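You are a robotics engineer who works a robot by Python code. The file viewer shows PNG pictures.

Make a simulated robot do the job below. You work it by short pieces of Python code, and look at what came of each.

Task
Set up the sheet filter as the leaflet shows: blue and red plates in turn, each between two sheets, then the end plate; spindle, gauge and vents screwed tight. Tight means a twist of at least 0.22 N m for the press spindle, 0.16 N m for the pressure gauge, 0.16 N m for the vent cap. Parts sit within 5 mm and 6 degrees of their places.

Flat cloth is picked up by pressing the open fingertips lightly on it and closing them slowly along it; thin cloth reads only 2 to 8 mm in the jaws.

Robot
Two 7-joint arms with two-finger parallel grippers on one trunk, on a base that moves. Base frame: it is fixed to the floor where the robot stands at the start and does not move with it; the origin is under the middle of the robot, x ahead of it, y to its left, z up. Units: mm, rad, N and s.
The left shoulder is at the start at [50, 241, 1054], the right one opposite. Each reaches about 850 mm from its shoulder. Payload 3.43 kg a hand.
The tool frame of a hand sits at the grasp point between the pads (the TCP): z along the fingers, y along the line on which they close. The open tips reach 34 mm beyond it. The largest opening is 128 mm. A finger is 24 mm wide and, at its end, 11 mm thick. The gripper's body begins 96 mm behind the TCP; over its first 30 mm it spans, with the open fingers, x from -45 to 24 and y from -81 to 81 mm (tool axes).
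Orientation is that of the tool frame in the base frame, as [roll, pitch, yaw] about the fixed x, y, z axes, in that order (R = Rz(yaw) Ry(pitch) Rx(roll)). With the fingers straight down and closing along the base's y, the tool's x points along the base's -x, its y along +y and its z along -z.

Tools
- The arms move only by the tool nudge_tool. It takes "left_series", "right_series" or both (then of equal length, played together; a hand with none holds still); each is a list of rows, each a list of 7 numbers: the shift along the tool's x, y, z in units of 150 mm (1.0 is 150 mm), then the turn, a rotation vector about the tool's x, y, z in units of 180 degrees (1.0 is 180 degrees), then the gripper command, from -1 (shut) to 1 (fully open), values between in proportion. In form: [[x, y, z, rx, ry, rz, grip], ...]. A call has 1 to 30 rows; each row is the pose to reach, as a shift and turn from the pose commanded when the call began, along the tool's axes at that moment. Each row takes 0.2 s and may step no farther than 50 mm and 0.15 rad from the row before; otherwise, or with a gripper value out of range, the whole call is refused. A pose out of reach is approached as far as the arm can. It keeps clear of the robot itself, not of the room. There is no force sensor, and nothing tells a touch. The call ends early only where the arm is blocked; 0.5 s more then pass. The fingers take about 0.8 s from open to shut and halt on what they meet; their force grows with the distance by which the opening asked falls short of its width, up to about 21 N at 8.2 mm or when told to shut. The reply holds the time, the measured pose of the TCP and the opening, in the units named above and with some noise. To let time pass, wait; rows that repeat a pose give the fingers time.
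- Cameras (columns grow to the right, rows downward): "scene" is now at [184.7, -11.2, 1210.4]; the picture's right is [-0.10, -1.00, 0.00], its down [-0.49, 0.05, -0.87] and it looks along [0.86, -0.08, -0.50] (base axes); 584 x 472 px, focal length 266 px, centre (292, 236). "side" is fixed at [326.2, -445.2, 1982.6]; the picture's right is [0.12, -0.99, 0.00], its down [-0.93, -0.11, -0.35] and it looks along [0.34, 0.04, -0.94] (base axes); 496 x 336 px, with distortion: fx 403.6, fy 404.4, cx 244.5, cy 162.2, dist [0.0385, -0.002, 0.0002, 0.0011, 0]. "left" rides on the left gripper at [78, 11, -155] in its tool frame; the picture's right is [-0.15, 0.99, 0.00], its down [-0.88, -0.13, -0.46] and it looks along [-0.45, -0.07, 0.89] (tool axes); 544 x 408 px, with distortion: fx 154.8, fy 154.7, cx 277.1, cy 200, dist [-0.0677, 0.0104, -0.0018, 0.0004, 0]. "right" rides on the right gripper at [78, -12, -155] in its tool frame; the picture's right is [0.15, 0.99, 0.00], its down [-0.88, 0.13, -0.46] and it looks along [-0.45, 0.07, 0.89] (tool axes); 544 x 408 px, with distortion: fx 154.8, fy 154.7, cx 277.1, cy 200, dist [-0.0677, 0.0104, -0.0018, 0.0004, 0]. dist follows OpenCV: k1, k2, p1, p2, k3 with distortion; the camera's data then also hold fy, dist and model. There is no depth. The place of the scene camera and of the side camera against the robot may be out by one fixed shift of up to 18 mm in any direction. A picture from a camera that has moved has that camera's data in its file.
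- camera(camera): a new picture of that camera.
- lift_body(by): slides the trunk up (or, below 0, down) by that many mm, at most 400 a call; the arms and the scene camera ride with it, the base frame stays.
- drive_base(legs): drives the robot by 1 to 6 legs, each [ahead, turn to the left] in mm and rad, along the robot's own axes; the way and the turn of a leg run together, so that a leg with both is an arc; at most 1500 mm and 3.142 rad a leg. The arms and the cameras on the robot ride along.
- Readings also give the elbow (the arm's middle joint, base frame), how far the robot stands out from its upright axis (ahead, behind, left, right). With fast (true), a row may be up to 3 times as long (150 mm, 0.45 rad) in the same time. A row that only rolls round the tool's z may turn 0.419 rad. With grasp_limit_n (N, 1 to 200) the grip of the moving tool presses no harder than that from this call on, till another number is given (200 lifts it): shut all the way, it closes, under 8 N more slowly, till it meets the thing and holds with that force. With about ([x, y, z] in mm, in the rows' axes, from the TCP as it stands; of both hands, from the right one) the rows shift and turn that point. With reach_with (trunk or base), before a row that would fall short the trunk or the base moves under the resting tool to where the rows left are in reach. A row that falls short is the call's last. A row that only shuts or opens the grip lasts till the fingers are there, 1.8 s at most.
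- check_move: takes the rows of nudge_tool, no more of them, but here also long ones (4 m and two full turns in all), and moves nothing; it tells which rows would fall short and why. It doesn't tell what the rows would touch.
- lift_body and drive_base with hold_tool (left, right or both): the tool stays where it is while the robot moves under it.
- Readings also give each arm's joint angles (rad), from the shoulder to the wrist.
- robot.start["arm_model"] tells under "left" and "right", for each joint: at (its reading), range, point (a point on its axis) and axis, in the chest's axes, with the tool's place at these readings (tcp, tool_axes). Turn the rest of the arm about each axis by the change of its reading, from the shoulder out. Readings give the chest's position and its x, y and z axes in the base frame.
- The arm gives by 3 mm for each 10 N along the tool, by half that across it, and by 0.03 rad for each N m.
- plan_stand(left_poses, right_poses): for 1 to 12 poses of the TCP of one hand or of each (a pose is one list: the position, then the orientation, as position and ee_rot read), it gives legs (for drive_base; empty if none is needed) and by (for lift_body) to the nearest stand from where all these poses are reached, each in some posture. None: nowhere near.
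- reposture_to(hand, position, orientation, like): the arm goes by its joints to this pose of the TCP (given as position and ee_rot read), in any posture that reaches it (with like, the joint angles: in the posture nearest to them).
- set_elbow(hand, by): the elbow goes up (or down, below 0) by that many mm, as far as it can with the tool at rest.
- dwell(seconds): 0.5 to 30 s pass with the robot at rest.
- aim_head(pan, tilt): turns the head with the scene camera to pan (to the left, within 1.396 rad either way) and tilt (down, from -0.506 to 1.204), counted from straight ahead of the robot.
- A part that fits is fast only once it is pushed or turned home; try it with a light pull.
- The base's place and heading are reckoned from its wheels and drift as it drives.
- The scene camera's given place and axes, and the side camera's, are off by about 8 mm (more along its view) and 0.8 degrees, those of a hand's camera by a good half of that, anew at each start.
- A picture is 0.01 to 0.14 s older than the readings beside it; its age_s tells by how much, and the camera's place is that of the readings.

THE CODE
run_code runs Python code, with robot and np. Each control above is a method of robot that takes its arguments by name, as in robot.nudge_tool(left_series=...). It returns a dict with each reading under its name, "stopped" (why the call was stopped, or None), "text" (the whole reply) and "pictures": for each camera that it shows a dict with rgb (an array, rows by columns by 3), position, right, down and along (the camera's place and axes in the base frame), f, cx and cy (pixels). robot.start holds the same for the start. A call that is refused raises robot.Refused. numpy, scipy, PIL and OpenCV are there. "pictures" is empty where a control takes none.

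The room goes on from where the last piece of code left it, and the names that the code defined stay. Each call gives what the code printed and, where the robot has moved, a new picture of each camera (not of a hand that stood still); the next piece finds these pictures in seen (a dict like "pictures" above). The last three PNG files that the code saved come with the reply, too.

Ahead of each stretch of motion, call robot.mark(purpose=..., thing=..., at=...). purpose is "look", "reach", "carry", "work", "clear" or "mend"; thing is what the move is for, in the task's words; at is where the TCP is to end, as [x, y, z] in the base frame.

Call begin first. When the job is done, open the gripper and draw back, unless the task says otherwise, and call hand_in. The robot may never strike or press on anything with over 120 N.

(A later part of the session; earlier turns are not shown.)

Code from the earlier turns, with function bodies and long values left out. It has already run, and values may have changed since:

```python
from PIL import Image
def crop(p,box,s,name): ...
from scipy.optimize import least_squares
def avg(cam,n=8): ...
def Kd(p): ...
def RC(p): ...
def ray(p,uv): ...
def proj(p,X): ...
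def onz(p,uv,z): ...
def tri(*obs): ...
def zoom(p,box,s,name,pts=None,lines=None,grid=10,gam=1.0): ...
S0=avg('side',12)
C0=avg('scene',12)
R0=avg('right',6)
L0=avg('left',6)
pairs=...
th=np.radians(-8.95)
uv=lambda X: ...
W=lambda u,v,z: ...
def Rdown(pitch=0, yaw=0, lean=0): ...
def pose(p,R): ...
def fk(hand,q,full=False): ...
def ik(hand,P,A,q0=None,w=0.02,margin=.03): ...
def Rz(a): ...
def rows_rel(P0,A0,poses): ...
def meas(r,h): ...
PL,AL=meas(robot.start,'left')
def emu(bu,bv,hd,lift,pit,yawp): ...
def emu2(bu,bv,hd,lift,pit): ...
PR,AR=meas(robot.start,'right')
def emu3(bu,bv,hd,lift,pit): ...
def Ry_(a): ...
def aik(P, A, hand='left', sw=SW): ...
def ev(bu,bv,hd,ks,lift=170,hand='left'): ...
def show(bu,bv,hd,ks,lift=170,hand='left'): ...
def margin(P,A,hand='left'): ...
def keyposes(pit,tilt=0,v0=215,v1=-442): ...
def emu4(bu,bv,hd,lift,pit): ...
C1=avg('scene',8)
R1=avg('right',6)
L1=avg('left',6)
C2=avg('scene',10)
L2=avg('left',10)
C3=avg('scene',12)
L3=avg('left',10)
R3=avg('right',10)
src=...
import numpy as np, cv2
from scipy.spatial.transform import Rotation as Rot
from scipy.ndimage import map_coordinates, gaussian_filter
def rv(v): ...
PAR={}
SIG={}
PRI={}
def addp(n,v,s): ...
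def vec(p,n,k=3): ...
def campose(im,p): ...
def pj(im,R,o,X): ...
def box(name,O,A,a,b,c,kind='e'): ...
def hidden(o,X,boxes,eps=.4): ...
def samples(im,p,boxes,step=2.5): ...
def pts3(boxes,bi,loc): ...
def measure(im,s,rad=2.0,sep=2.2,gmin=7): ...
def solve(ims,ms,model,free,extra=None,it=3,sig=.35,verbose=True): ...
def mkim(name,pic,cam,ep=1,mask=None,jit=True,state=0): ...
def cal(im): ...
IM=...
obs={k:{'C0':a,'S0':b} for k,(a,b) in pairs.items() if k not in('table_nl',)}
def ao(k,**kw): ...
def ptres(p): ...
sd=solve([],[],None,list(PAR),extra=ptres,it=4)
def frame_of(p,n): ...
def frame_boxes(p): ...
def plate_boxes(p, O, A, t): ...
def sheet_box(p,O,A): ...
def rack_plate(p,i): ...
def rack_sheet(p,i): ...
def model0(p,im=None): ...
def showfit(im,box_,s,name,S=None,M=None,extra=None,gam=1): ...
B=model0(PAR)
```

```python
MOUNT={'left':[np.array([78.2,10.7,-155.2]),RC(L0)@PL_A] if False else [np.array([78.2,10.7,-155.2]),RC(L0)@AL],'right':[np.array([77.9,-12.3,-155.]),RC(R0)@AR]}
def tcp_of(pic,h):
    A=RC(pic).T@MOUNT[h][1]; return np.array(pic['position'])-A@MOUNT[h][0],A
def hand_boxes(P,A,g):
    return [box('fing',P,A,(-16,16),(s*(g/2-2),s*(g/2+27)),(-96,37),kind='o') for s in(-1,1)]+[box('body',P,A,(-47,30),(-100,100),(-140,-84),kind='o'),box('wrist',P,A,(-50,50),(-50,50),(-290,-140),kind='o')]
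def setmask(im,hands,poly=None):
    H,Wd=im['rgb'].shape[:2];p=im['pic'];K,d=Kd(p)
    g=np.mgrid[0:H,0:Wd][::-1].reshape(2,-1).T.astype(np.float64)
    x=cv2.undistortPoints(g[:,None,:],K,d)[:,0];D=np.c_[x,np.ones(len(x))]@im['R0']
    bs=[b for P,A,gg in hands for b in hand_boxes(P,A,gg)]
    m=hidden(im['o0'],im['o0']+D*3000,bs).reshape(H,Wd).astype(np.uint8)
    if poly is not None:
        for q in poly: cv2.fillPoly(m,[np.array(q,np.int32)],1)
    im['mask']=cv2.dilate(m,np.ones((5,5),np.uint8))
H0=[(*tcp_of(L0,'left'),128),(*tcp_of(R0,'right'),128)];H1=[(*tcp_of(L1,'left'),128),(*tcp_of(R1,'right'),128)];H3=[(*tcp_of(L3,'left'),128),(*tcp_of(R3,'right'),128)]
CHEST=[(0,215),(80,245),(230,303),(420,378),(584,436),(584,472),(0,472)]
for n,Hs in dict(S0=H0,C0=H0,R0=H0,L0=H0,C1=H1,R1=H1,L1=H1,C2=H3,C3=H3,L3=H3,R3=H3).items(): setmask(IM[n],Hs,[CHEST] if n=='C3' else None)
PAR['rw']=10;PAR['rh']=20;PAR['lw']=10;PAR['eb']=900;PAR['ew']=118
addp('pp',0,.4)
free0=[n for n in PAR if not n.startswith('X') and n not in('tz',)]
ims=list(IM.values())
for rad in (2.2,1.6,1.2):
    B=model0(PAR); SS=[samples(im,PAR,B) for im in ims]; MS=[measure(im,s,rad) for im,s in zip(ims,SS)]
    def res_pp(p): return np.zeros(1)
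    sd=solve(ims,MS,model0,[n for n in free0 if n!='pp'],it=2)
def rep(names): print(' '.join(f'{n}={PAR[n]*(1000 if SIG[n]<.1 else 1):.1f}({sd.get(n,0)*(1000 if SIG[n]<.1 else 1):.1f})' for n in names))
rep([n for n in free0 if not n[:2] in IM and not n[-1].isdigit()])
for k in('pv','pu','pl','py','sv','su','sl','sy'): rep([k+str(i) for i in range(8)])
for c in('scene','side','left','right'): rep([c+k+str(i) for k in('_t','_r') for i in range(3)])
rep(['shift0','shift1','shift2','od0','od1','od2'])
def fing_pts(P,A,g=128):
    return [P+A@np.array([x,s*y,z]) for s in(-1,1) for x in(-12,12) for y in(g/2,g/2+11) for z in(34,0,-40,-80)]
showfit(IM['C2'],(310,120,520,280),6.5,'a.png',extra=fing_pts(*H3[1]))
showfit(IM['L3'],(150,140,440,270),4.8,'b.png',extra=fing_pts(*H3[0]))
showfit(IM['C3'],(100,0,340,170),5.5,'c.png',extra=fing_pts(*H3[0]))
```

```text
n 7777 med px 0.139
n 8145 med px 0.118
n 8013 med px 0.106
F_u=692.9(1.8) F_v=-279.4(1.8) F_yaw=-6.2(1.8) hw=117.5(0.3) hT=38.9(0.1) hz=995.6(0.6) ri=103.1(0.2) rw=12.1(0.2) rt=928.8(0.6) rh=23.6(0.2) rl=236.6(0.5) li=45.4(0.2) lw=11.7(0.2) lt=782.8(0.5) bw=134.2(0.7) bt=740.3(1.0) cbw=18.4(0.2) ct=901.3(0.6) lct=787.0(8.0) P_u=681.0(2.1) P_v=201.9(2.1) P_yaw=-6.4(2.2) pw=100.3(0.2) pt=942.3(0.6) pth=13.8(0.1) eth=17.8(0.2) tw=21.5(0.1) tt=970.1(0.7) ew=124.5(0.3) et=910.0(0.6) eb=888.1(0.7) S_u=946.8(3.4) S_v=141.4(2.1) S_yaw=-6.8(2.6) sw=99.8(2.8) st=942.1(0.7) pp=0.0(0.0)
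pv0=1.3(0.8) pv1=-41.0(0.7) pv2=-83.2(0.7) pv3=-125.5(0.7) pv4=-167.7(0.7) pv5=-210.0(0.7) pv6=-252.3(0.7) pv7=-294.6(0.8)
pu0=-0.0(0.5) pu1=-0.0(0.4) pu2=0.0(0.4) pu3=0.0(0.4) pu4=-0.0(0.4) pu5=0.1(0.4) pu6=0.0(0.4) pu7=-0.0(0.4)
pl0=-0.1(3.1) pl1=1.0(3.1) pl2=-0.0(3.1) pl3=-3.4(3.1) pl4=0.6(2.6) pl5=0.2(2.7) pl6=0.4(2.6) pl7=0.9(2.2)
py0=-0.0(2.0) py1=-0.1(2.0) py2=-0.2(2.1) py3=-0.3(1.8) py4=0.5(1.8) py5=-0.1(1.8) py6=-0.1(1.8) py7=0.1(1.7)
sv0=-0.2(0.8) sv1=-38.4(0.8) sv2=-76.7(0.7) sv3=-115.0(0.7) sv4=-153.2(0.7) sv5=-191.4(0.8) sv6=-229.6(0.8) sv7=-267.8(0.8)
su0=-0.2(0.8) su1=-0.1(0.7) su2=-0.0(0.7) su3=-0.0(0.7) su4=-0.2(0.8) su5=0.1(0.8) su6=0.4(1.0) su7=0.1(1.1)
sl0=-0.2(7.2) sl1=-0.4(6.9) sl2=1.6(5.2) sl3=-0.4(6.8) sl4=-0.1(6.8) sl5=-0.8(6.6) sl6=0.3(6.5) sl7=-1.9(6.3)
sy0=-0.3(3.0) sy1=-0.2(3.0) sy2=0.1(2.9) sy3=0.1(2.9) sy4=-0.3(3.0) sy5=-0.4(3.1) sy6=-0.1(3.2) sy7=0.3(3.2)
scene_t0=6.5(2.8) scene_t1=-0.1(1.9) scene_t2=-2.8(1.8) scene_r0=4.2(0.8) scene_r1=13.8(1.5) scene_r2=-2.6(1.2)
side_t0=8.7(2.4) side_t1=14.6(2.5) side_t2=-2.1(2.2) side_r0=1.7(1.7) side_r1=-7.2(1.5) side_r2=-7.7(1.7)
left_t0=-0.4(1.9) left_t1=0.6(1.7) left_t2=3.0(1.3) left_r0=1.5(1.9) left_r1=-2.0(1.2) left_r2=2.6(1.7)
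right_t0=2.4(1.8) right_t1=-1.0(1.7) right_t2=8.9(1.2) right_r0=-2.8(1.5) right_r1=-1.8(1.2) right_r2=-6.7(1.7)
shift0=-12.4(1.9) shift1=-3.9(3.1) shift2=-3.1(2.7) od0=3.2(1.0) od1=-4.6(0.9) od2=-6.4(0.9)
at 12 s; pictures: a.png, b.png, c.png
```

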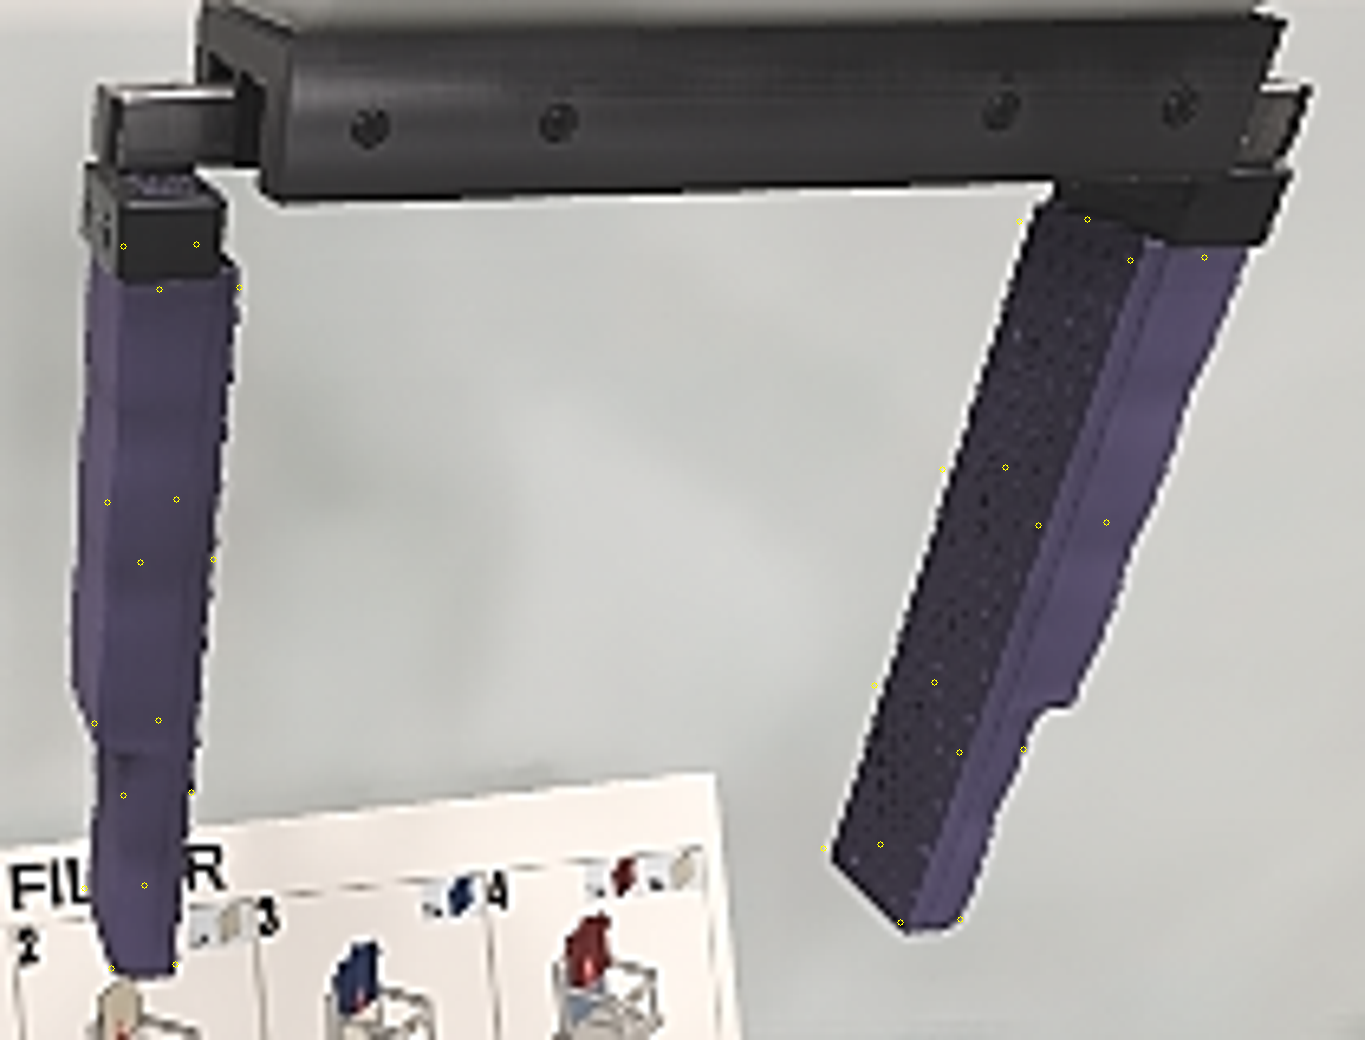

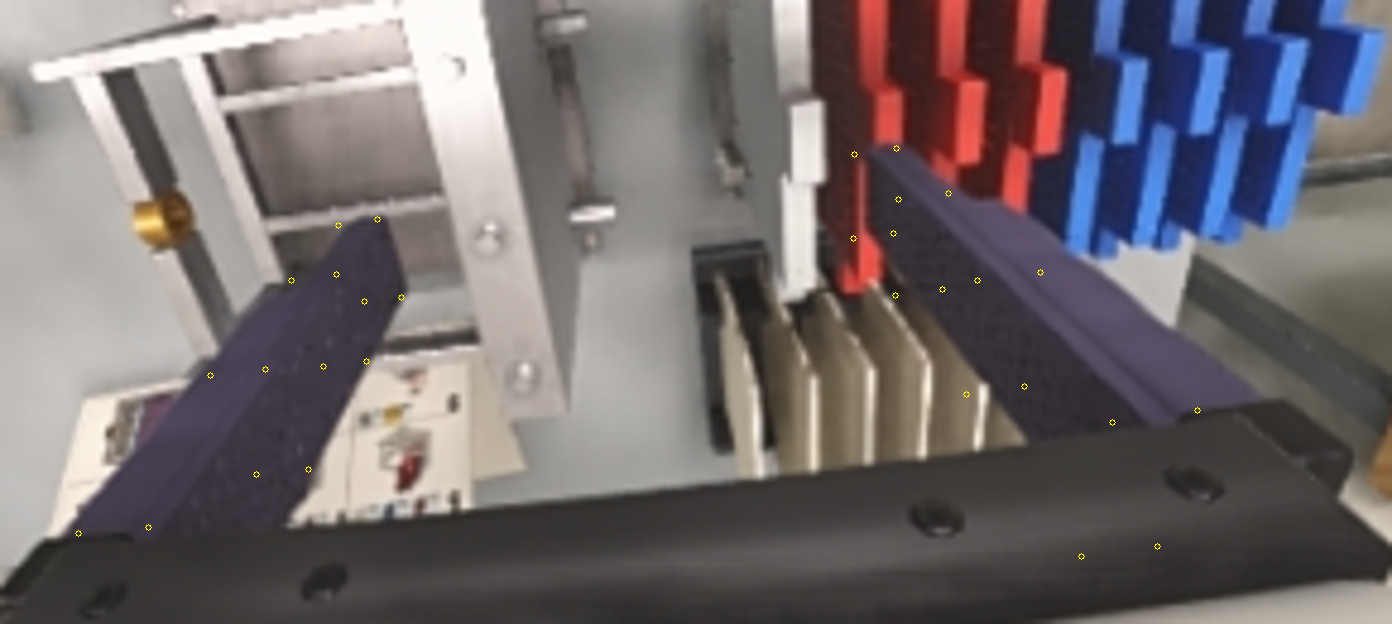

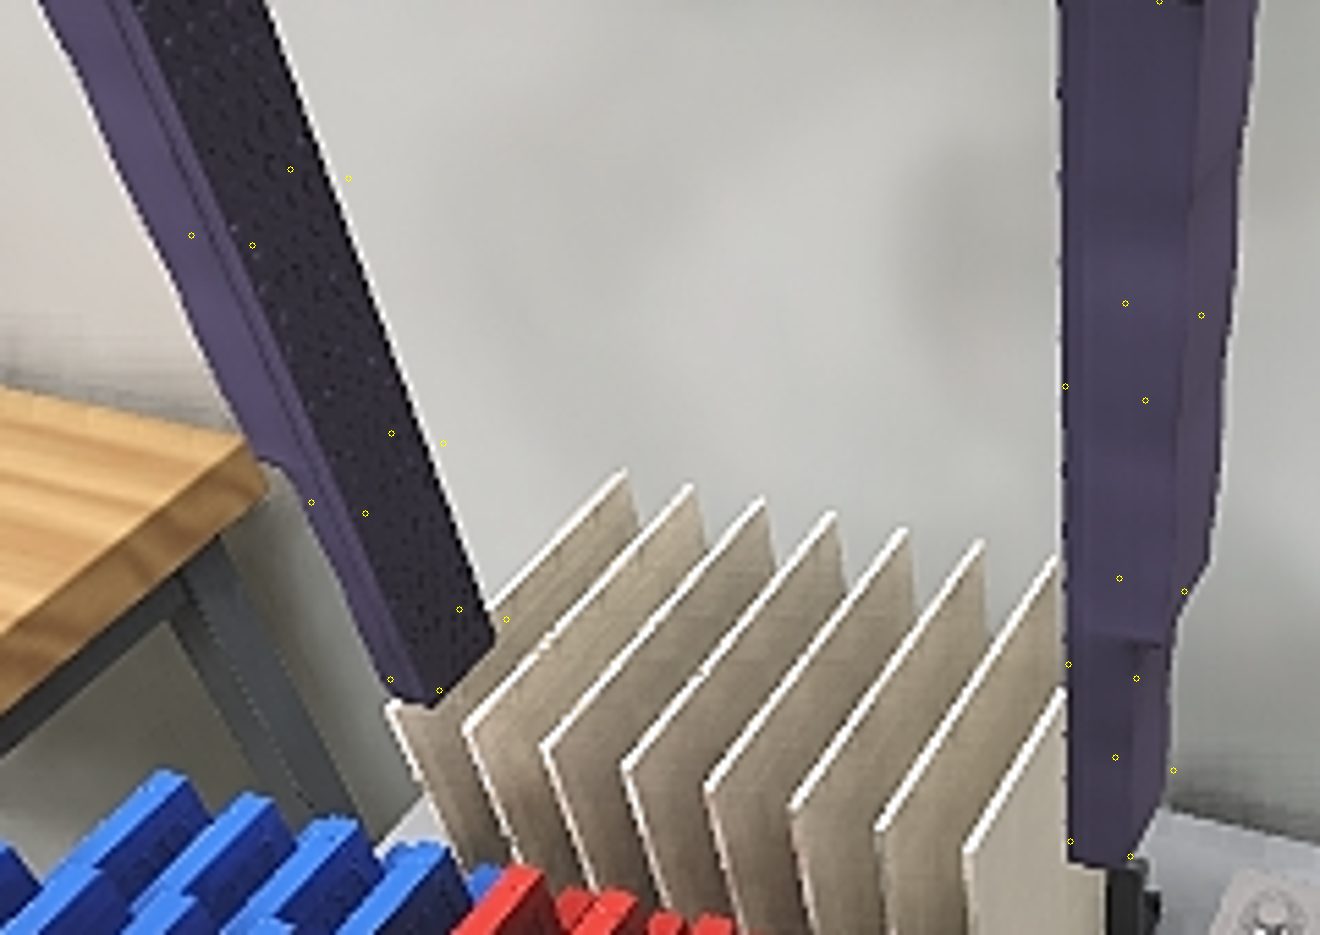

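```python
for n,v,s in [('fx',12,.5),('fy',0,1),('fz',34,.7),('scx',17,6),('scz',-104,8),('sy1',36,6),('sy2',66,6)]: addp(n,v,s)
def gpt(p,key,g):
    k,a,b=key
    if k=='t': return np.array([b*p['fx'],a*(g/2+p['fy']),p['fz']])
    return np.array([p['scx'],a*p['sy%d'%b],p['scz']])
GOBS=[]
def addg(n,hand,pts,g=127.9):
    for key,q in pts.items(): GOBS.append((n,hand,key,np.array(q,float),g))
rp={('s',1,2):(366.5,139.3),('s',1,1):(395.4,138.3),('s',-1,1):(463.7,136.5),('s',-1,2):(491.6,135.7),('t',-1,-1):(437.4,251.6),('t',-1,1):(449,263.1),('t',1,1):(336.7,269.6)}
addg('C2','R3',rp)
addg('C2','L3',{('s',-1,1):(26.3,245.6),('s',-1,2):(68.8,243.6),('t',-1,1):(157,367.3)})
addg('L3','L3',{('s',-1,2):(171.1,264.2),('s',-1,1):(217.3,260.9),('s',1,1):(344.6,247.5),('s',1,2):(398.4,240.2),('t',-1,1):(230,184.6),('t',-1,-1):(234.6,200),('t',1,1):(330.4,171.3)})
addg('C3','L3',{('t',1,1):(178.1,128.3),('t',1,-1):(190,115.4),('t',-1,1):(294,155.8)})
addg('R3','R3',{('s',-1,2):(153.3,252.2),('s',-1,1):(212.3,259.8),('s',1,1):(350.8,272.5),('t',-1,1):(224.7,173),('t',1,1):(326,187.5),('t',1,-1):(323,201.5)})
def hand_true(p,n):
    im=IM[n];P,A=tcp_of(im['pic'],im['cam'])
    if n+'_t0' in p: P=P+vec(p,n+'_t')
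    return P,A
def gres(p):
    r=[]
    for n,hn,key,q,g in GOBS:
        P,A=hand_true(p,hn); r.append((pj(IM[n],*campose(IM[n],p),(P+A@gpt(p,key,g))[None])[0]-q)/.5*2)
    return np.concatenate(r)
free0=[n for n in PAR if not n.startswith('X') and n not in('tz','pp','lct')]
sd=solve([],[],None,['fx','fy','fz','scx','scz','sy1','sy2'],extra=gres,it=4)
for rad in (1.4,1.2):
    B=model0(PAR); SS=[samples(im,PAR,B) for im in ims]; MS=[measure(im,s,rad) for im,s in zip(ims,SS)]
    sd=solve(ims,MS,model0,free0,extra=gres,it=2,sig=.5)
rep([n for n in free0 if not n[:2] in IM and not n[-1].isdigit()]+['sy1','sy2'])
for k in('pv','sv'): rep([k+str(i) for i in range(8)])
for c in('scene','side','left','right'): rep([c+k+str(i) for k in('_t','_r') for i in range(3)])
rep(['shift0','shift1','shift2','od0','od1','od2'])
for o,r in zip(GOBS,gres(PAR).reshape(-1,2)/4): print(o[:3],r)
```

```text
n 52 med px 1.836
n 7919 med px 0.118
n 7905 med px 0.106
F_u=694.7(0.6) F_v=-279.6(0.4) F_yaw=-7.1(1.5) hw=117.4(0.3) hT=38.8(0.2) hz=996.8(0.6) ri=103.0(0.2) rw=12.1(0.2) rt=930.0(0.6) rh=23.6(0.3) rl=236.5(0.6) li=45.5(0.2) lw=11.5(0.3) lt=784.1(0.7) bw=134.2(0.8) bt=741.7(1.3) cbw=18.6(0.3) ct=902.5(0.7) P_u=683.1(1.1) P_v=201.6(1.0) P_yaw=-7.3(2.0) pw=100.3(0.2) pt=943.7(0.7) pth=13.9(0.1) eth=17.8(0.2) tw=21.5(0.1) tt=971.5(0.7) ew=124.5(0.3) et=911.4(0.7) eb=889.5(0.8) S_u=947.8(2.2) S_v=141.0(1.1) S_yaw=-7.7(3.1) sw=98.6(2.0) st=943.5(0.8) fx=11.7(0.3) fy=0.9(0.3) fz=34.3(0.6) scx=20.0(0.6) scz=-103.0(0.7) sy1=31.4(0.0) sy2=57.5(0.0)
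pv0=1.3(0.8) pv1=-41.0(0.7) pv2=-83.2(0.7) pv3=-125.5(0.7) pv4=-167.7(0.7) pv5=-210.0(0.7) pv6=-252.3(0.7) pv7=-294.6(0.7)
sv0=-0.3(0.8) sv1=-38.5(0.8) sv2=-76.3(1.8) sv3=-115.0(0.8) sv4=-153.2(0.8) sv5=-191.5(0.8) sv6=-229.7(0.8) sv7=-267.9(0.9)
scene_t0=6.1(2.8) scene_t1=-0.6(1.9) scene_t2=-3.3(1.8) scene_r0=4.4(1.0) scene_r1=13.6(1.2) scene_r2=-3.1(1.0)
side_t0=9.1(2.2) side_t1=12.6(2.6) side_t2=-2.6(1.7) side_r0=1.8(2.3) side_r1=-7.5(1.9) side_r2=-8.7(1.4)
left_t0=-0.5(0.5) left_t1=3.3(0.6) left_t2=2.4(0.8) left_r0=0.8(1.6) left_r1=-1.7(1.1) left_r2=1.9(1.4)
right_t0=2.0(0.3) right_t1=0.1(0.6) right_t2=8.3(0.8) right_r0=-1.1(1.4) right_r1=-1.0(1.1) right_r2=-7.2(1.5)
shift0=-10.5(0.9) shift1=-4.9(2.9) shift2=-2.4(2.5) od0=3.6(0.8) od1=-4.5(0.8) od2=-6.5(1.0)
('C2', 'R3', ('s', 1, 2)) [-6.94  0.  ]
('C2', 'R3', ('s', 1, 1)) [-4.68  0.24]
('C2', 'R3', ('s', -1, 1)) [0.02 0.27]
('C2', 'R3', ('s', -1, 2)) [1.56 0.36]
('C2', 'R3', ('t', -1, -1)) [-0.07  0.  ]
('C2', 'R3', ('t', -1, 1)) [-0.05 -0.12]
('C2', 'R3', ('t', 1, 1)) [-0.92  0.1 ]
('C2', 'L3', ('s', -1, 1)) [ 7.26 -1.08]
('C2', 'L3', ('s', -1, 2)) [10.19 -1.41]
('C2', 'L3', ('t', -1, 1)) [-0.93  0.07]
('L3', 'L3', ('s', -1, 2)) [-9.21  0.25]
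('L3', 'L3', ('s', -1, 1)) [-7.98  0.1 ]
('L3', 'L3', ('s', 1, 1)) [-2.8   0.05]
('L3', 'L3', ('s', 1, 2)) [ 0.06 -0.14]
('L3', 'L3', ('t', -1, 1)) [-2.2 -1. ]
('L3', 'L3', ('t', -1, -1)) [-1.98 -0.57]
('L3', 'L3', ('t', 1, 1)) [-2.54 -1.51]
('C3', 'L3', ('t', 1, 1)) [ 0.05 -0.88]
('C3', 'L3', ('t', 1, -1)) [ 0.19 -0.65]
('C3', 'L3', ('t', -1, 1)) [ 0.04 -0.48]
('R3', 'R3', ('s', -1, 2)) [-7.78 -0.64]
('R3', 'R3', ('s', -1, 1)) [-5.41 -0.03]
('R3', 'R3', ('s', 1, 1)) [0.04 0.78]
('R3', 'R3', ('t', -1, 1)) [ 0.01 -1.34]
('R3', 'R3', ('t', 1, 1)) [ 1.94 -1.87]
('R3', 'R3', ('t', 1, -1)) [-0.09  0.33]
at 12 s; pictures: none, as the robot has not moved
```

```python
for a in(1,-1):
  for b in(1,2):
    ob=[(n,hn,q) for n,hn,key,q,g in GOBS if key==('s',a,b)]
    def f(x): return np.concatenate([pj(IM[n],*campose(IM[n],PAR),(hand_true(PAR,hn)[0]+hand_true(PAR,hn)[1]@x)[None])[0]-q for n,hn,q in ob])
    r=least_squares(f,[20,a*b*30,-103]); print(a,b,r.x,r.fun)
def tips(P,A,g=128): return [P+A@np.array([x,s*y,z]) for s in(-1,1) for x in(-12,12) for y in(g/2,) for z in(34,20,0,-20)]
a=[]
for n,Hh,bx in (('L3',H3[0],(195,165,255,215)),('L3',H3[0],(315,160,375,210)),('R3',H3[1],(190,160,250,210)),('R3',H3[1],(305,175,365,225))):
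    showfit(IM[n],bx,11,'t.png',extra=tips(*Hh),gam=.55); a.append(np.array(Image.open('t.png')))
Image.fromarray(np.vstack([np.hstack(a[:2]),np.hstack(a[2:])])).save('a.png')
import os; os.remove('t.png')
```

```text
1 1 [  22.03   30.7  -104.51] [-2.45 -1.25 -2.95 -0.74  1.64  0.49]
1 2 [  23.21   54.55 -105.51] [-1.72 -2.61 -1.04 -1.03]
-1 1 [  20.91  -28.35 -103.53] [-2.57 -0.09  0.22 -0.69 -3.05 -0.91  1.36  0.25]
-1 2 [  21.16  -52.8  -103.69] [-2.39 -0.1   0.38 -0.89 -2.98 -0.9   1.36  0.01]
at 12 s; pictures: a.png
```

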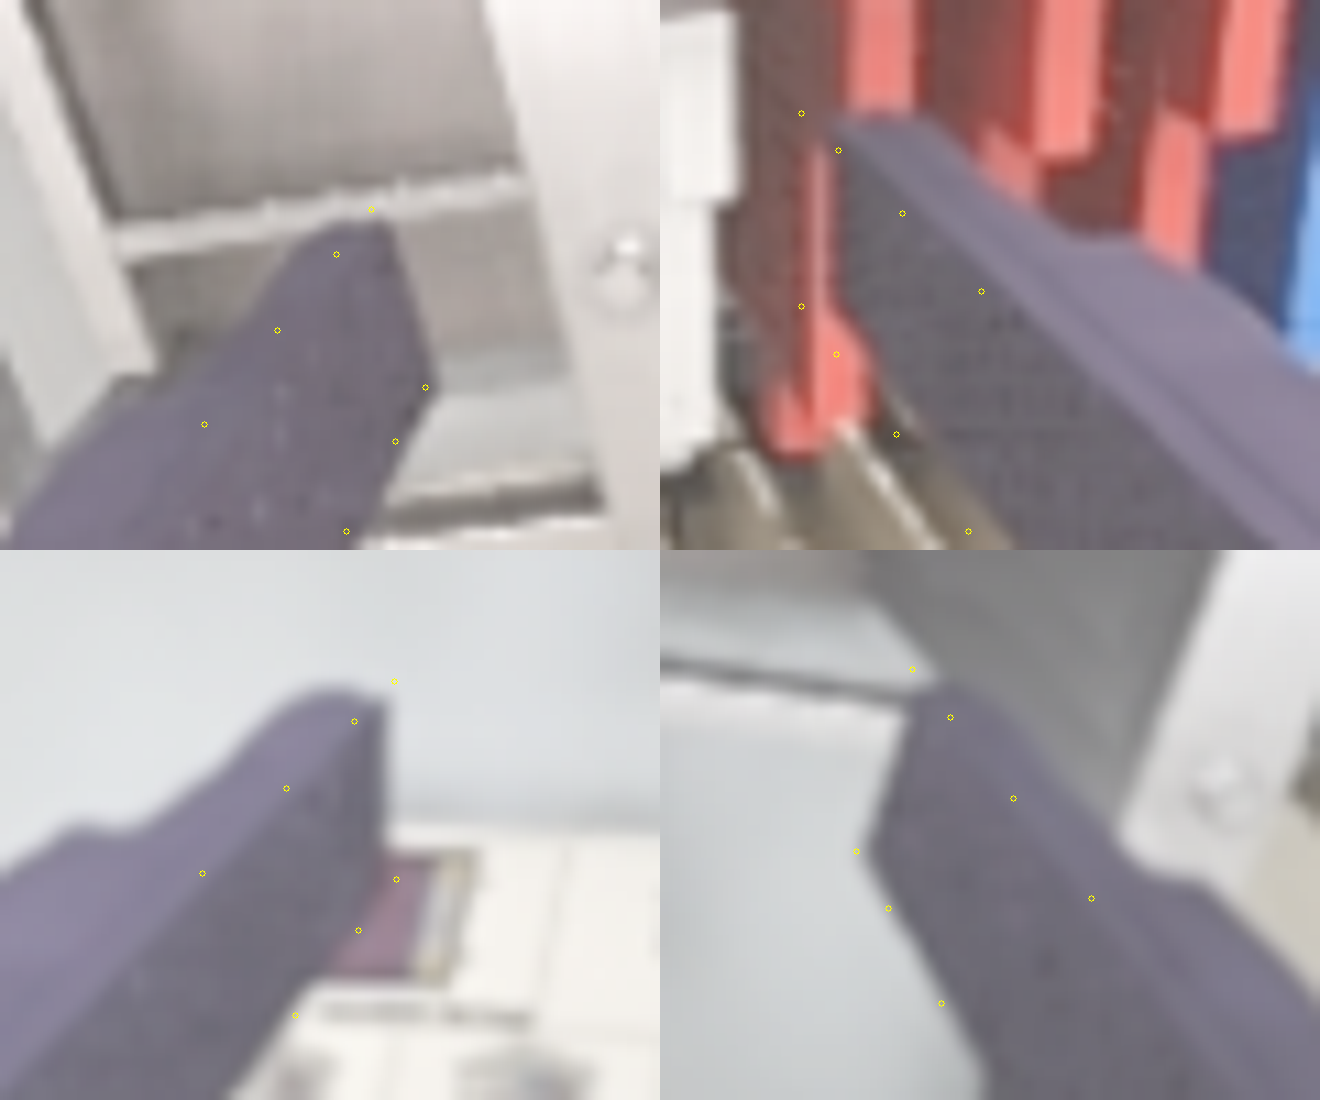

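```python
GOBS[:]=[o for o in GOBS if not(o[0]=='R3' and o[2][0]=='t')]
addg('R3','R3',{('t',-1,1):(225,173.2),('t',1,1):(327.4,188),('t',1,-1):(323.2,201.8)})
PAR.update(sy1=29.5,sy2=53.7,scx=21,scz=-104)
def gres2(p):
    r=gres(p); return r*GW
for k,rad in enumerate((1.4,1.2,1.2)):
    r=gres(PAR); GW=np.sqrt(1+(r/1.2)**2).clip(1,3) if k<0 else 1
    if k==0:
        # plain least squares for the camera offsets first
        fr=[c+'_t'+str(i) for c in('left','right') for i in range(3)]+['shift0','shift1','shift2','sy1','sy2','scx','scz','fx','fy']
        def f(x):
            p=dict(PAR);p.update(zip(fr,x));return np.r_[gres(p)/2,[(p[n]-PAR[n])/2 for n in fr]]
        PAR.update(zip(fr,least_squares(f,[PAR[n] for n in fr]).x))
        sd=solve(ims,MS,model0,[n for n in free0 if n not in fr],extra=gres,it=3,sig=1.)
    B=model0(PAR); SS=[samples(im,PAR,B) for im in ims]; MS=[measure(im,s,rad) for im,s in zip(ims,SS)]
    sd=solve(ims,MS,model0,free0,extra=gres,it=2,sig=.6)
rep([n for n in free0 if not n[:2] in IM and not n[-1].isdigit()]+['sy1','sy2'])
for k in('pv','sv'): rep([k+str(i) for i in range(8)])
for c in('scene','side','left','right'): rep([c+k+str(i) for k in('_t','_r') for i in range(3)])
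rep(['shift0','shift1','shift2','od0','od1','od2'])
print((gres(PAR).reshape(-1,2)/4).T)
for n in IM:
    if n+'_t0' in PAR: print(n,vec(PAR,n+'_t'),vec(PAR,n+'_r')*1000)
```

```text
n 7905 med px 0.139
n 7978 med px 0.132
n 7940 med px 0.11
n 7955 med px 0.105
F_u=693.5(0.6) F_v=-280.2(0.4) F_yaw=-6.4(1.5) hw=117.1(0.4) hT=38.6(0.2) hz=998.6(0.7) ri=102.8(0.2) rw=12.0(0.2) rt=932.0(0.7) rh=23.5(0.3) rl=235.9(0.6) li=45.4(0.3) lw=11.4(0.3) lt=786.7(0.9) bw=134.2(1.0) bt=743.5(1.5) cbw=18.7(0.3) ct=904.5(0.8) P_u=681.7(1.0) P_v=199.8(1.0) P_yaw=-6.5(2.0) pw=100.0(0.2) pt=945.6(0.8) pth=13.8(0.1) eth=17.7(0.2) tw=21.4(0.2) tt=973.3(0.8) ew=124.1(0.4) et=913.4(0.8) eb=891.6(0.9) S_u=945.5(2.4) S_v=139.6(1.1) S_yaw=-6.1(3.4) sw=98.7(2.1) st=945.2(0.9) fx=11.6(0.3) fy=0.8(0.3) fz=34.0(0.6) scx=22.5(0.5) scz=-104.2(0.7) sy1=29.2(0.0) sy2=53.4(0.0)
pv0=0.8(0.8) pv1=-41.3(0.8) pv2=-83.4(0.7) pv3=-125.7(0.7) pv4=-167.7(0.7) pv5=-209.8(0.7) pv6=-251.9(0.7) pv7=-294.1(0.8)
sv0=-0.8(0.9) sv1=-38.0(1.9) sv2=-77.1(0.8) sv3=-115.1(0.8) sv4=-153.2(0.8) sv5=-191.3(0.9) sv6=-229.4(0.9) sv7=-267.5(0.9)
scene_t0=5.4(2.8) scene_t1=-0.5(1.9) scene_t2=-4.0(1.9) scene_r0=4.4(1.1) scene_r1=13.5(1.2) scene_r2=-2.6(1.0)
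side_t0=8.7(2.5) side_t1=13.0(3.0) side_t2=-1.6(1.9) side_r0=1.9(2.7) side_r1=-8.1(2.2) side_r2=-7.8(1.5)
left_t0=-3.0(0.4) left_t1=2.0(0.5) left_t2=1.4(0.8) left_r0=3.1(1.6) left_r1=-3.5(1.1) left_r2=1.8(1.4)
right_t0=1.9(0.4) right_t1=-0.8(0.5) right_t2=7.5(0.8) right_r0=-0.3(1.4) right_r1=-1.7(1.2) right_r2=-6.8(1.5)
shift0=-10.3(0.9) shift1=-5.8(2.9) shift2=-2.1(2.6) od0=4.1(0.8) od1=-6.3(0.9) od2=-6.0(1.1)
[[-0.75 -0.5  -0.15 -0.42 -0.08 -0.2  -0.91 -0.33  0.05 -1.01 -0.13 -0.7  -2.26 -2.82 -0.48 -0.38 -1.16  0.08  0.09 -0.34  0.04 -0.53 -2.06 -0.1   0.37 -0.41]
 [-0.41 -0.09  0.11  0.27  0.34  0.12  0.23  0.05 -0.12 -0.14 -0.07 -0.23  0.14  0.37 -0.13  0.04 -0.54 -0.89 -0.5  -0.49 -0.13 -0.05  0.05 -0.7  -1.58  0.58]]
C0 [-0.08 -0.04 -0.02] [ 0.19  0.05 -0.42]
C1 [ 0.05 -0.07  0.07] [-0.32 -0.07 -0.07]
C2 [-0.    0.06 -0.03] [ 0.3  -0.04  0.41]
C3 [ 0.02  0.03 -0.02] [-0.14  0.17  0.06]
L3 [-0.    0.11 -0.27] [-0.03  0.06 -0.11]
R3 [-0.02 -0.19  0.14] [ 0.02  0.13 -0.09]
R0 [ 0.02  0.08 -0.  ] [ 0.   -0.33  0.05]
L0 [0.03 0.01 0.02] [ 0.11 -0.04  0.18]
R1 [-0.03 -0.01  0.03] [-0.04  0.15 -0.14]
L1 [ 0.01  0.02 -0.  ] [ 0.01 -0.11 -0.02]
at 12 s; pictures: none, as the robot has not moved
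```

```python
src2=r'''
from scipy.spatial.transform import Slerp
def dense(start,wps):
    # wps: dict(P,A,g(mm),r blend radius,v max mm per row on the way to it)
    Ps=[np.array(start[0],float)]+[np.array(w['P'],float) for w in wps]
    As=[start[1]];gs=[start[2]]
    for w in wps: As.append(w.get('A') if w.get('A') is not None else None); gs.append(w.get('g',gs[-1]))
    n=len(Ps);seg=[np.linalg.norm(Ps[i+1]-Ps[i]) for i in range(n-1)]
    if As[-1] is None: As[-1]=[a for a in As if a is not None][-1]
    cum=np.r_[0,np.cumsum(np.maximum(seg,1e-3))];ks=[i for i in range(n) if As[i] is not None]
    sl=Slerp(cum[ks],Rot.from_matrix([As[i] for i in ks]))
    ss=np.concatenate([np.linspace(cum[i],cum[i+1],max(40,int(seg[i])),endpoint=False) for i in range(n-1)]+[[cum[-1]]])
    P=np.array([np.interp(ss,cum,np.array(Ps)[:,k]) for k in range(3)]).T
    for i in range(1,n-1):
        r=wps[i-1].get('r',0)
        if r<=0: continue
        r0=min(r,seg[i-1]*(.5 if i>1 and wps[i-2].get('r',0)>0 else .999));r1=min(r,seg[i]*(.5 if i<n-2 and wps[i].get('r',0)>0 else .999))
        a=Ps[i]+(Ps[i-1]-Ps[i])*r0/seg[i-1];b=Ps[i]+(Ps[i+1]-Ps[i])*r1/seg[i];m=(ss>=cum[i]-r0)&(ss<=cum[i]+r1);t=((ss[m]-cum[i]+r0)/(r0+r1))[:,None]
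        P[m]=(1-t)**2*a+2*t*(1-t)*Ps[i]+t*t*b
    idx=np.clip(np.searchsorted(cum,ss,side='left')-1,0,n-2)
    return P,sl(np.clip(ss,0,cum[-1])),np.interp(ss,cum,gs),np.array([wps[i].get('v',48) for i in idx]),np.array([wps[i].get('w',.143) for i in idx])
def timed(D,acc=.35,N=None):
    P,R,g,v,w=D;dp=np.linalg.norm(np.diff(P,axis=0),axis=1);da=(R[:-1].inv()*R[1:]).magnitude()
    ds=np.maximum(np.maximum(dp/48,da/.143),1e-7);dt=np.maximum(np.maximum(dp/v[1:],da/w[1:]),1e-7);vm=np.r_[0,np.minimum(ds/dt,9)];vm[-1]=0
    for i in range(1,len(vm)): vm[i]=min(vm[i],np.sqrt(vm[i-1]**2+2*acc*ds[i-1]))
    for i in range(len(vm)-2,-1,-1): vm[i]=min(vm[i],np.sqrt(vm[i+1]**2+2*acc*ds[i]))
    t=np.r_[0,np.cumsum(2*ds/np.maximum(vm[1:]+vm[:-1],1e-6))];N=N or max(1,int(np.ceil(t[-1])))
    tt=np.linspace(0,t[-1],N+1)[1:];tt[-1]=t[-1];sl=Slerp(t,R)
    return [(np.array([np.interp(x,t,P[:,k]) for k in range(3)]),sl(x).as_matrix(),float(np.interp(x,t,g))) for x in tt]
def plan(h,wps,N=None,acc=.35,start=None): return timed(dense(start or CMD[h],wps),acc,N)
def torows(h,poses):
    P0,A0,_=CMD[h];out=[];prev=np.zeros(3)
    for P,A,g in poses:
        w=Rot.from_matrix(A0.T@A).as_rotvec();a=np.linalg.norm(w)
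        if a>1e-6:
            alt=w/a*(a-2*np.pi)
            if np.linalg.norm(alt-prev)<np.linalg.norm(w-prev): w=alt
        prev=w
        out.append([float(x) for x in np.r_[A0.T@(P-P0)/150,w/np.pi,np.clip(g/64-1,-1,1)]])
    return out
def check(**pl): return robot.check_move(**{h+'_series':torows(h,p[:30]) for h,p in pl.items()})['text']
LOG=[]
def go(opts={},**pl):
    global last
    n=len(next(iter(pl.values())));k=int(np.ceil(n/30));m=int(np.ceil(n/k))
    for i in range(0,n,m):
        r=robot.nudge_tool(**{h+'_series':torows(h,p[i:i+m]) for h,p in pl.items()},**opts);last=r
        for h,p in pl.items(): CMD[h]=p[i:i+m][-1]
        LOG.append((dict(CMD),r))
        if r['stopped']: print('STOPPED',r['stopped'],r['text']); raise RuntimeError('stopped')
    for h in pl: status(h,r)
    return r
def status(h,r):
    P,A=meas(r,h);print(h,'t',r['time'],'at',fa(P),'err',(P-CMD[h][0])@FA,'rot',Rot.from_matrix(A@CMD[h][1].T).as_rotvec()@FA*1000,'open',r[h+'_opening'],'q',np.array(r[h+'_joint angles']),'chest',r['chest position'][2])
def boxpts(b,d=6):
    n=[max(2,int(2*h/d)+1) for h in b['h']];g=np.stack(np.meshgrid(*[np.linspace(-1,1,k) for k in n],indexing='ij'),-1).reshape(-1,3)
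    g=g[(np.abs(g)>.999).any(1)];return b['c']+(g*b['h'])@b['A'].T
def sdist(X,b):
    q=np.abs((X-b['c'])@b['A'])-b['h'];return np.linalg.norm(np.maximum(q,0),axis=1)+np.minimum(q.max(1),0)
def hand_solid(g,h='left'):
    O=np.zeros(3);I=np.eye(3);s_=1 if h=='left' else -1
    B=[box('tip',O,I,(-12,12),(s*g/2,s*(g/2+11.5)),(-3,34)) for s in(-1,1)]+[box('finger',O,I,(-12,12),(s*g/2,s*(g/2+20)),(-96,-3)) for s in(-1,1)]
    return B+[box('bar',O,I,(-45,24),(-81,81),(-126,-96)),box('body',O,I,(-47,32),(-90,90),(-150,-120)),box('wrist',O,I,(-48,48),(-48,48),(-290,-150)),box('cam',O,I,(30,102),(s_*11-25,s_*11+25),(-190,-140))]
def clearance(poses,world,held=(),h='left',start=None,sub=3,top=4):
    res={};ps=[start or CMD[h]]+list(poses);hp=[(b['name'],boxpts(b,5)) for b in held];gc={}
    for i in range(len(ps)-1):
        sl=Slerp([0,1],Rot.from_matrix([ps[i][1],ps[i+1][1]]))
        for t in np.linspace(0,1,sub+1)[1:]:
            P=ps[i][0]*(1-t)+ps[i+1][0]*t;A=sl(t).as_matrix();g=round(max(ps[i+1][2],0))
            if g not in gc: gc[g]=[(b['name'],boxpts(b,5 if b['name'] in('tip','finger') else 12)) for b in hand_solid(g,h)]
            for n,X in gc[g]+hp:
                X=P+X@A.T;c=X.mean(0);rad=np.linalg.norm(X-c,axis=1).max()
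                for b in world:
                    if sdist(c[None],b)[0]-rad>40: continue
                    d=sdist(X,b).min();k=(n,b['name'])
                    if k not in res or d<res[k][0]: res[k]=(d,i)
    return [(k,round(float(v[0]),1),v[1]) for k,v in sorted(res.items(),key=lambda x:x[1][0])[:top]]
'''
open('mv.py','w').write(src2); exec(src2)
def setF():
    global FO,FA
    FO,FA=frame_of(PAR,'F')
setF()
fa=lambda X:(np.array(X)-FO)@FA
FW=lambda a,b,z:FO+FA@np.array([a,b,z],float)
def Rh(pitch=0,yaw=0,lean=0):
    # in the frame's axes; pitch>0: tips point away from the robot; lean>0: tips point to the right (-b)
    return FA@rv([-lean,0,0])@rv([0,-pitch,0])@rv([0,0,yaw])@np.diag([-1,1,-1.])
CMD={'left':(*tcp_of(L3,'left'),128),'right':(*tcp_of(R3,'right'),128)}
print({h:fa(CMD[h][0]) for h in CMD},PAR['cb0'],[fa(rack_sheet(PAR,i)[0]) for i in(0,7)],[fa(rack_plate(PAR,i)[0]) for i in(0,7)])
lf=[tri((cal(IM['C3']),a),(cal(IM['S0']),b)) for a,b in [((401,102.7),(285.7,69.7)),((540.7,262.7),(401,174.3))]]; print([(fa(x),e) for x,e in lf])
STATE=dict(sheets=list(range(8)),plates=list(range(8)),pack=0.)
def world(skip=()):
    p=PAR;B=frame_boxes(p);g=lambda n,*a:B.append(box(n,FO,FA,*a))
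    for a in(-85,0,85): g('stud',(a-7,a+7),(13,27),(p['hz'],p['hz']+13))
    g('nut',(-17,17),(-240,-215),(877,911));g('table',(-170,470),(-750,620),(690,741));g('leaflet',(150,290),(-470,-50),(741,1030))
    for i in STATE['sheets']:
        if ('s',i) not in skip: B+=[dict(b,name=f'sheet{i}') for b in sheet_box(p,*rack_sheet(p,i))]
    for i in STATE['plates']:
        if ('p',i) not in skip: B+=[dict(b,name=b['name']+str(i)) for b in plate_boxes(p,*rack_plate(p,i),18 if i==7 else 14)]
    if STATE['pack']>0:
        g('pack',(-100,100),(-STATE['pack'],0),(786,986));g('packtab',(-22,22),(-STATE['pack'],0),(986,1014));g('packear',(-124,124),(-STATE['pack'],0),(932,954))
    return B
PIT=.55;RS=Rh(PIT,np.pi)
def sheet_grasp(i):
    c=fa(rack_sheet(PAR,i)[0]); return FW(SA-10,c[1],PAR['st']+4)
SA=np.mean([fa(rack_sheet(PAR,i)[0])[0] for i in range(8)])-PAR['sw']+100
G=sheet_grasp(7); pre=G+np.array([0,0,60.])
P0=CMD['left'][0]
pl=plan('left',[dict(P=P0*.55+pre*.45+[0,0,15],A=Rh(PIT/2,np.pi/2),r=120,g=70),dict(P=pre,A=RS,g=26)])
pr=plan('right',[dict(P=FW(75,-440,1150),A=Rh(0,0,-.4),g=90)],N=len(pl))
print(len(pl),check(left=pl,right=pr),clearance(pl,world()),clearance(pr,world(),h='right'))
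```

```text
{'left': array([ -60.81,   92.85, 1193.47]), 'right': array([   9.59, -213.97, 1235.67])} 216.60974211712633 [array([249.23, 420.63, 945.18]), array([249.52, 153.94, 945.18])] [array([-14.98, 480.68, 945.56]), array([-15.  , 185.8 , 945.56])]
[(array([ 331.86,  -67.57, 1001.95]), [array([0.2, 0.1]), array([-0.2, -0.1])]), (array([ 222.63, -501.77,  742.66]), [array([0., 0.]), array([-0., -0.])])]
26 every row is in reach [(('tip', 'sheet7'), 30.8, 25), (('tip', 'sheet6'), 31.0, 25)] []
at 12 s; pictures: scene, side
```

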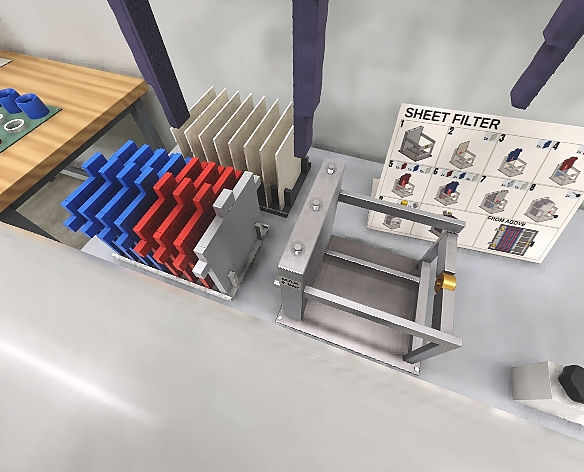

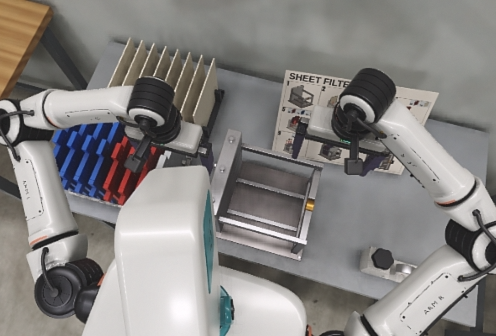

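```python
def mark(purpose,thing,P): robot.mark(purpose=purpose,thing=thing,at=[round(float(x),1) for x in P])
mark('reach','filter sheet',G)
r=go(left=pl,right=pr)
def snap(tag,cams=('scene','left','right'),n=5):
    out={}
    for c in cams: out[c]=avg(c,n)
    SN[tag]=dict(pics=out,r=last,cmd=dict(CMD),state={k:(list(v) if isinstance(v,list) else v) for k,v in STATE.items()}); return out
SN={}
o=snap('a1')
for h in('left','right'):
    P,A=tcp_of(o[h],h); print(h,(P-CMD[h][0])@FA,Rot.from_matrix(A@CMD[h][1].T).as_rotvec()@FA*1000)
```

```text
left t 17.5 at [ 239.94  152.69 1008.6 ] err [-0.62 -1.24 -0.58] rot [-5.64  3.98  3.22] open 31.4 q [ 1.59  0.68 -1.64  1.51 -1.98  1.17  0.94] chest 1222.0
right t 17.5 at [  76.08 -440.77 1149.8 ] err [ 1.08 -0.77 -0.2 ] rot [-7.4   2.01 -2.93] open 90.1 q [ 1.89  1.12 -1.55  1.31 -1.12  1.8  -2.82] chest 1222.0
left [-2.02 -2.89 -0.2 ] [-6.39  4.97  2.04]
right [ 1.01 -0.78  0.36] [-3.83  3.79 -4.35]
at 18 s; pictures: scene, right, left, side
```

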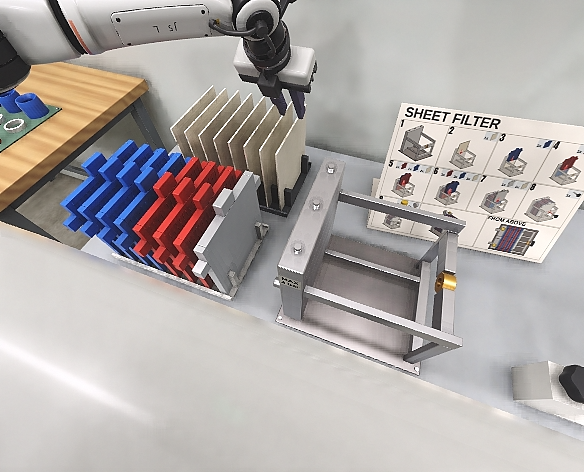

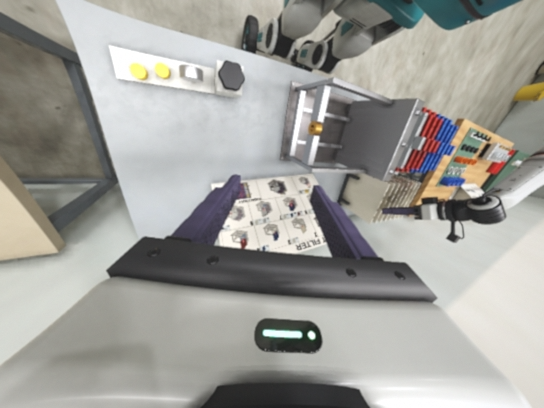

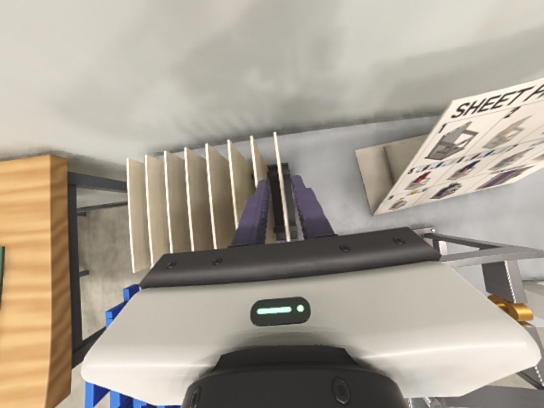

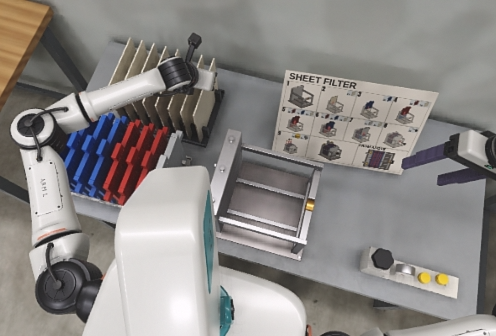

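```python
print(r['text'])
print(o['scene']['position']-C3['position'],Rot.from_matrix(RC(o['scene']).T@RC(C3)).as_rotvec()*1000)
def addsnap(tag,gl,gr,cams=('scene','left','right'),poly={}):
    o=SN[tag]['pics'];Hs=[(*tcp_of(o['left'],'left'),gl),(*tcp_of(o['right'],'right'),gr)];out=[]
    for c in cams:
        im=mkim(tag+c,o[c],c,1,state=tag);im['st']=SN[tag]['state'];im['tag']=tag
        setmask(im,Hs,([CHEST] if c=='scene' else [])+poly.get(c,[]));IM[tag+c]=im;out.append(im)
    return out
BODYL=[(0,408),(75,380),(135,285),(160,250),(425,220),(445,258),(544,350),(544,408)]
new=addsnap('a1',26,90,poly={'left':[BODYL]})
B=model0(PAR)
showfit(IM['a1left'],(110,110,350,280),5.6,'a.png',samples(IM['a1left'],PAR,B),extra=tips(*tcp_of(o['left'],'left'),26))
showfit(IM['a1scene'],(160,60,350,230),7,'b.png',samples(IM['a1scene'],PAR,B),extra=tips(*tcp_of(o['left'],'left'),26))
showfit(IM['a1right'],(90,30,450,220),3.8,'c.png',samples(IM['a1right'],PAR,B))
```

```text
time: 17.5
left_position: [903.0, -272.9, 1008.6]
left_ee_rot: [3.135, -0.546, -0.156]
left_opening: 31.4
left_joint angles: [1.59, 0.681, -1.635, 1.515, -1.983, 1.166, 0.939]
left_elbow: [600.6, -9.2, 1225.6]
right_position: [645.2, -832.0, 1149.8]
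right_ee_rot: [2.749, -0.002, 2.976]
right_opening: 90.1
right_joint angles: [1.89, 1.119, -1.555, 1.312, -1.117, 1.798, -2.824]
right_elbow: [344.9, -914.9, 1268.9]
left joints allow a turn about the tool's z of: [4.014, -2.618]
right joints allow a turn about the tool's z of: [5.934, -0.175]
trunk travel left (down, up): [-394.0, 7.0]
robot x, y, heading: [234.0, -379.6, -0.162]
stands out: [670.0, 280.0, 485.0, 568.0]
chest position: [236.1, -377.6, 1222.0]
chest axes: [[0.9869, -0.161, 0.0], [0.161, 0.9869, 0.0], [0.0, 0.0, 1.0]]
head pan, tilt: [0.349, 0.998]
[ 0.  0. -1.] [-0.03  0.04  0.15]
at 18 s; pictures: a.png, b.png, c.png
```

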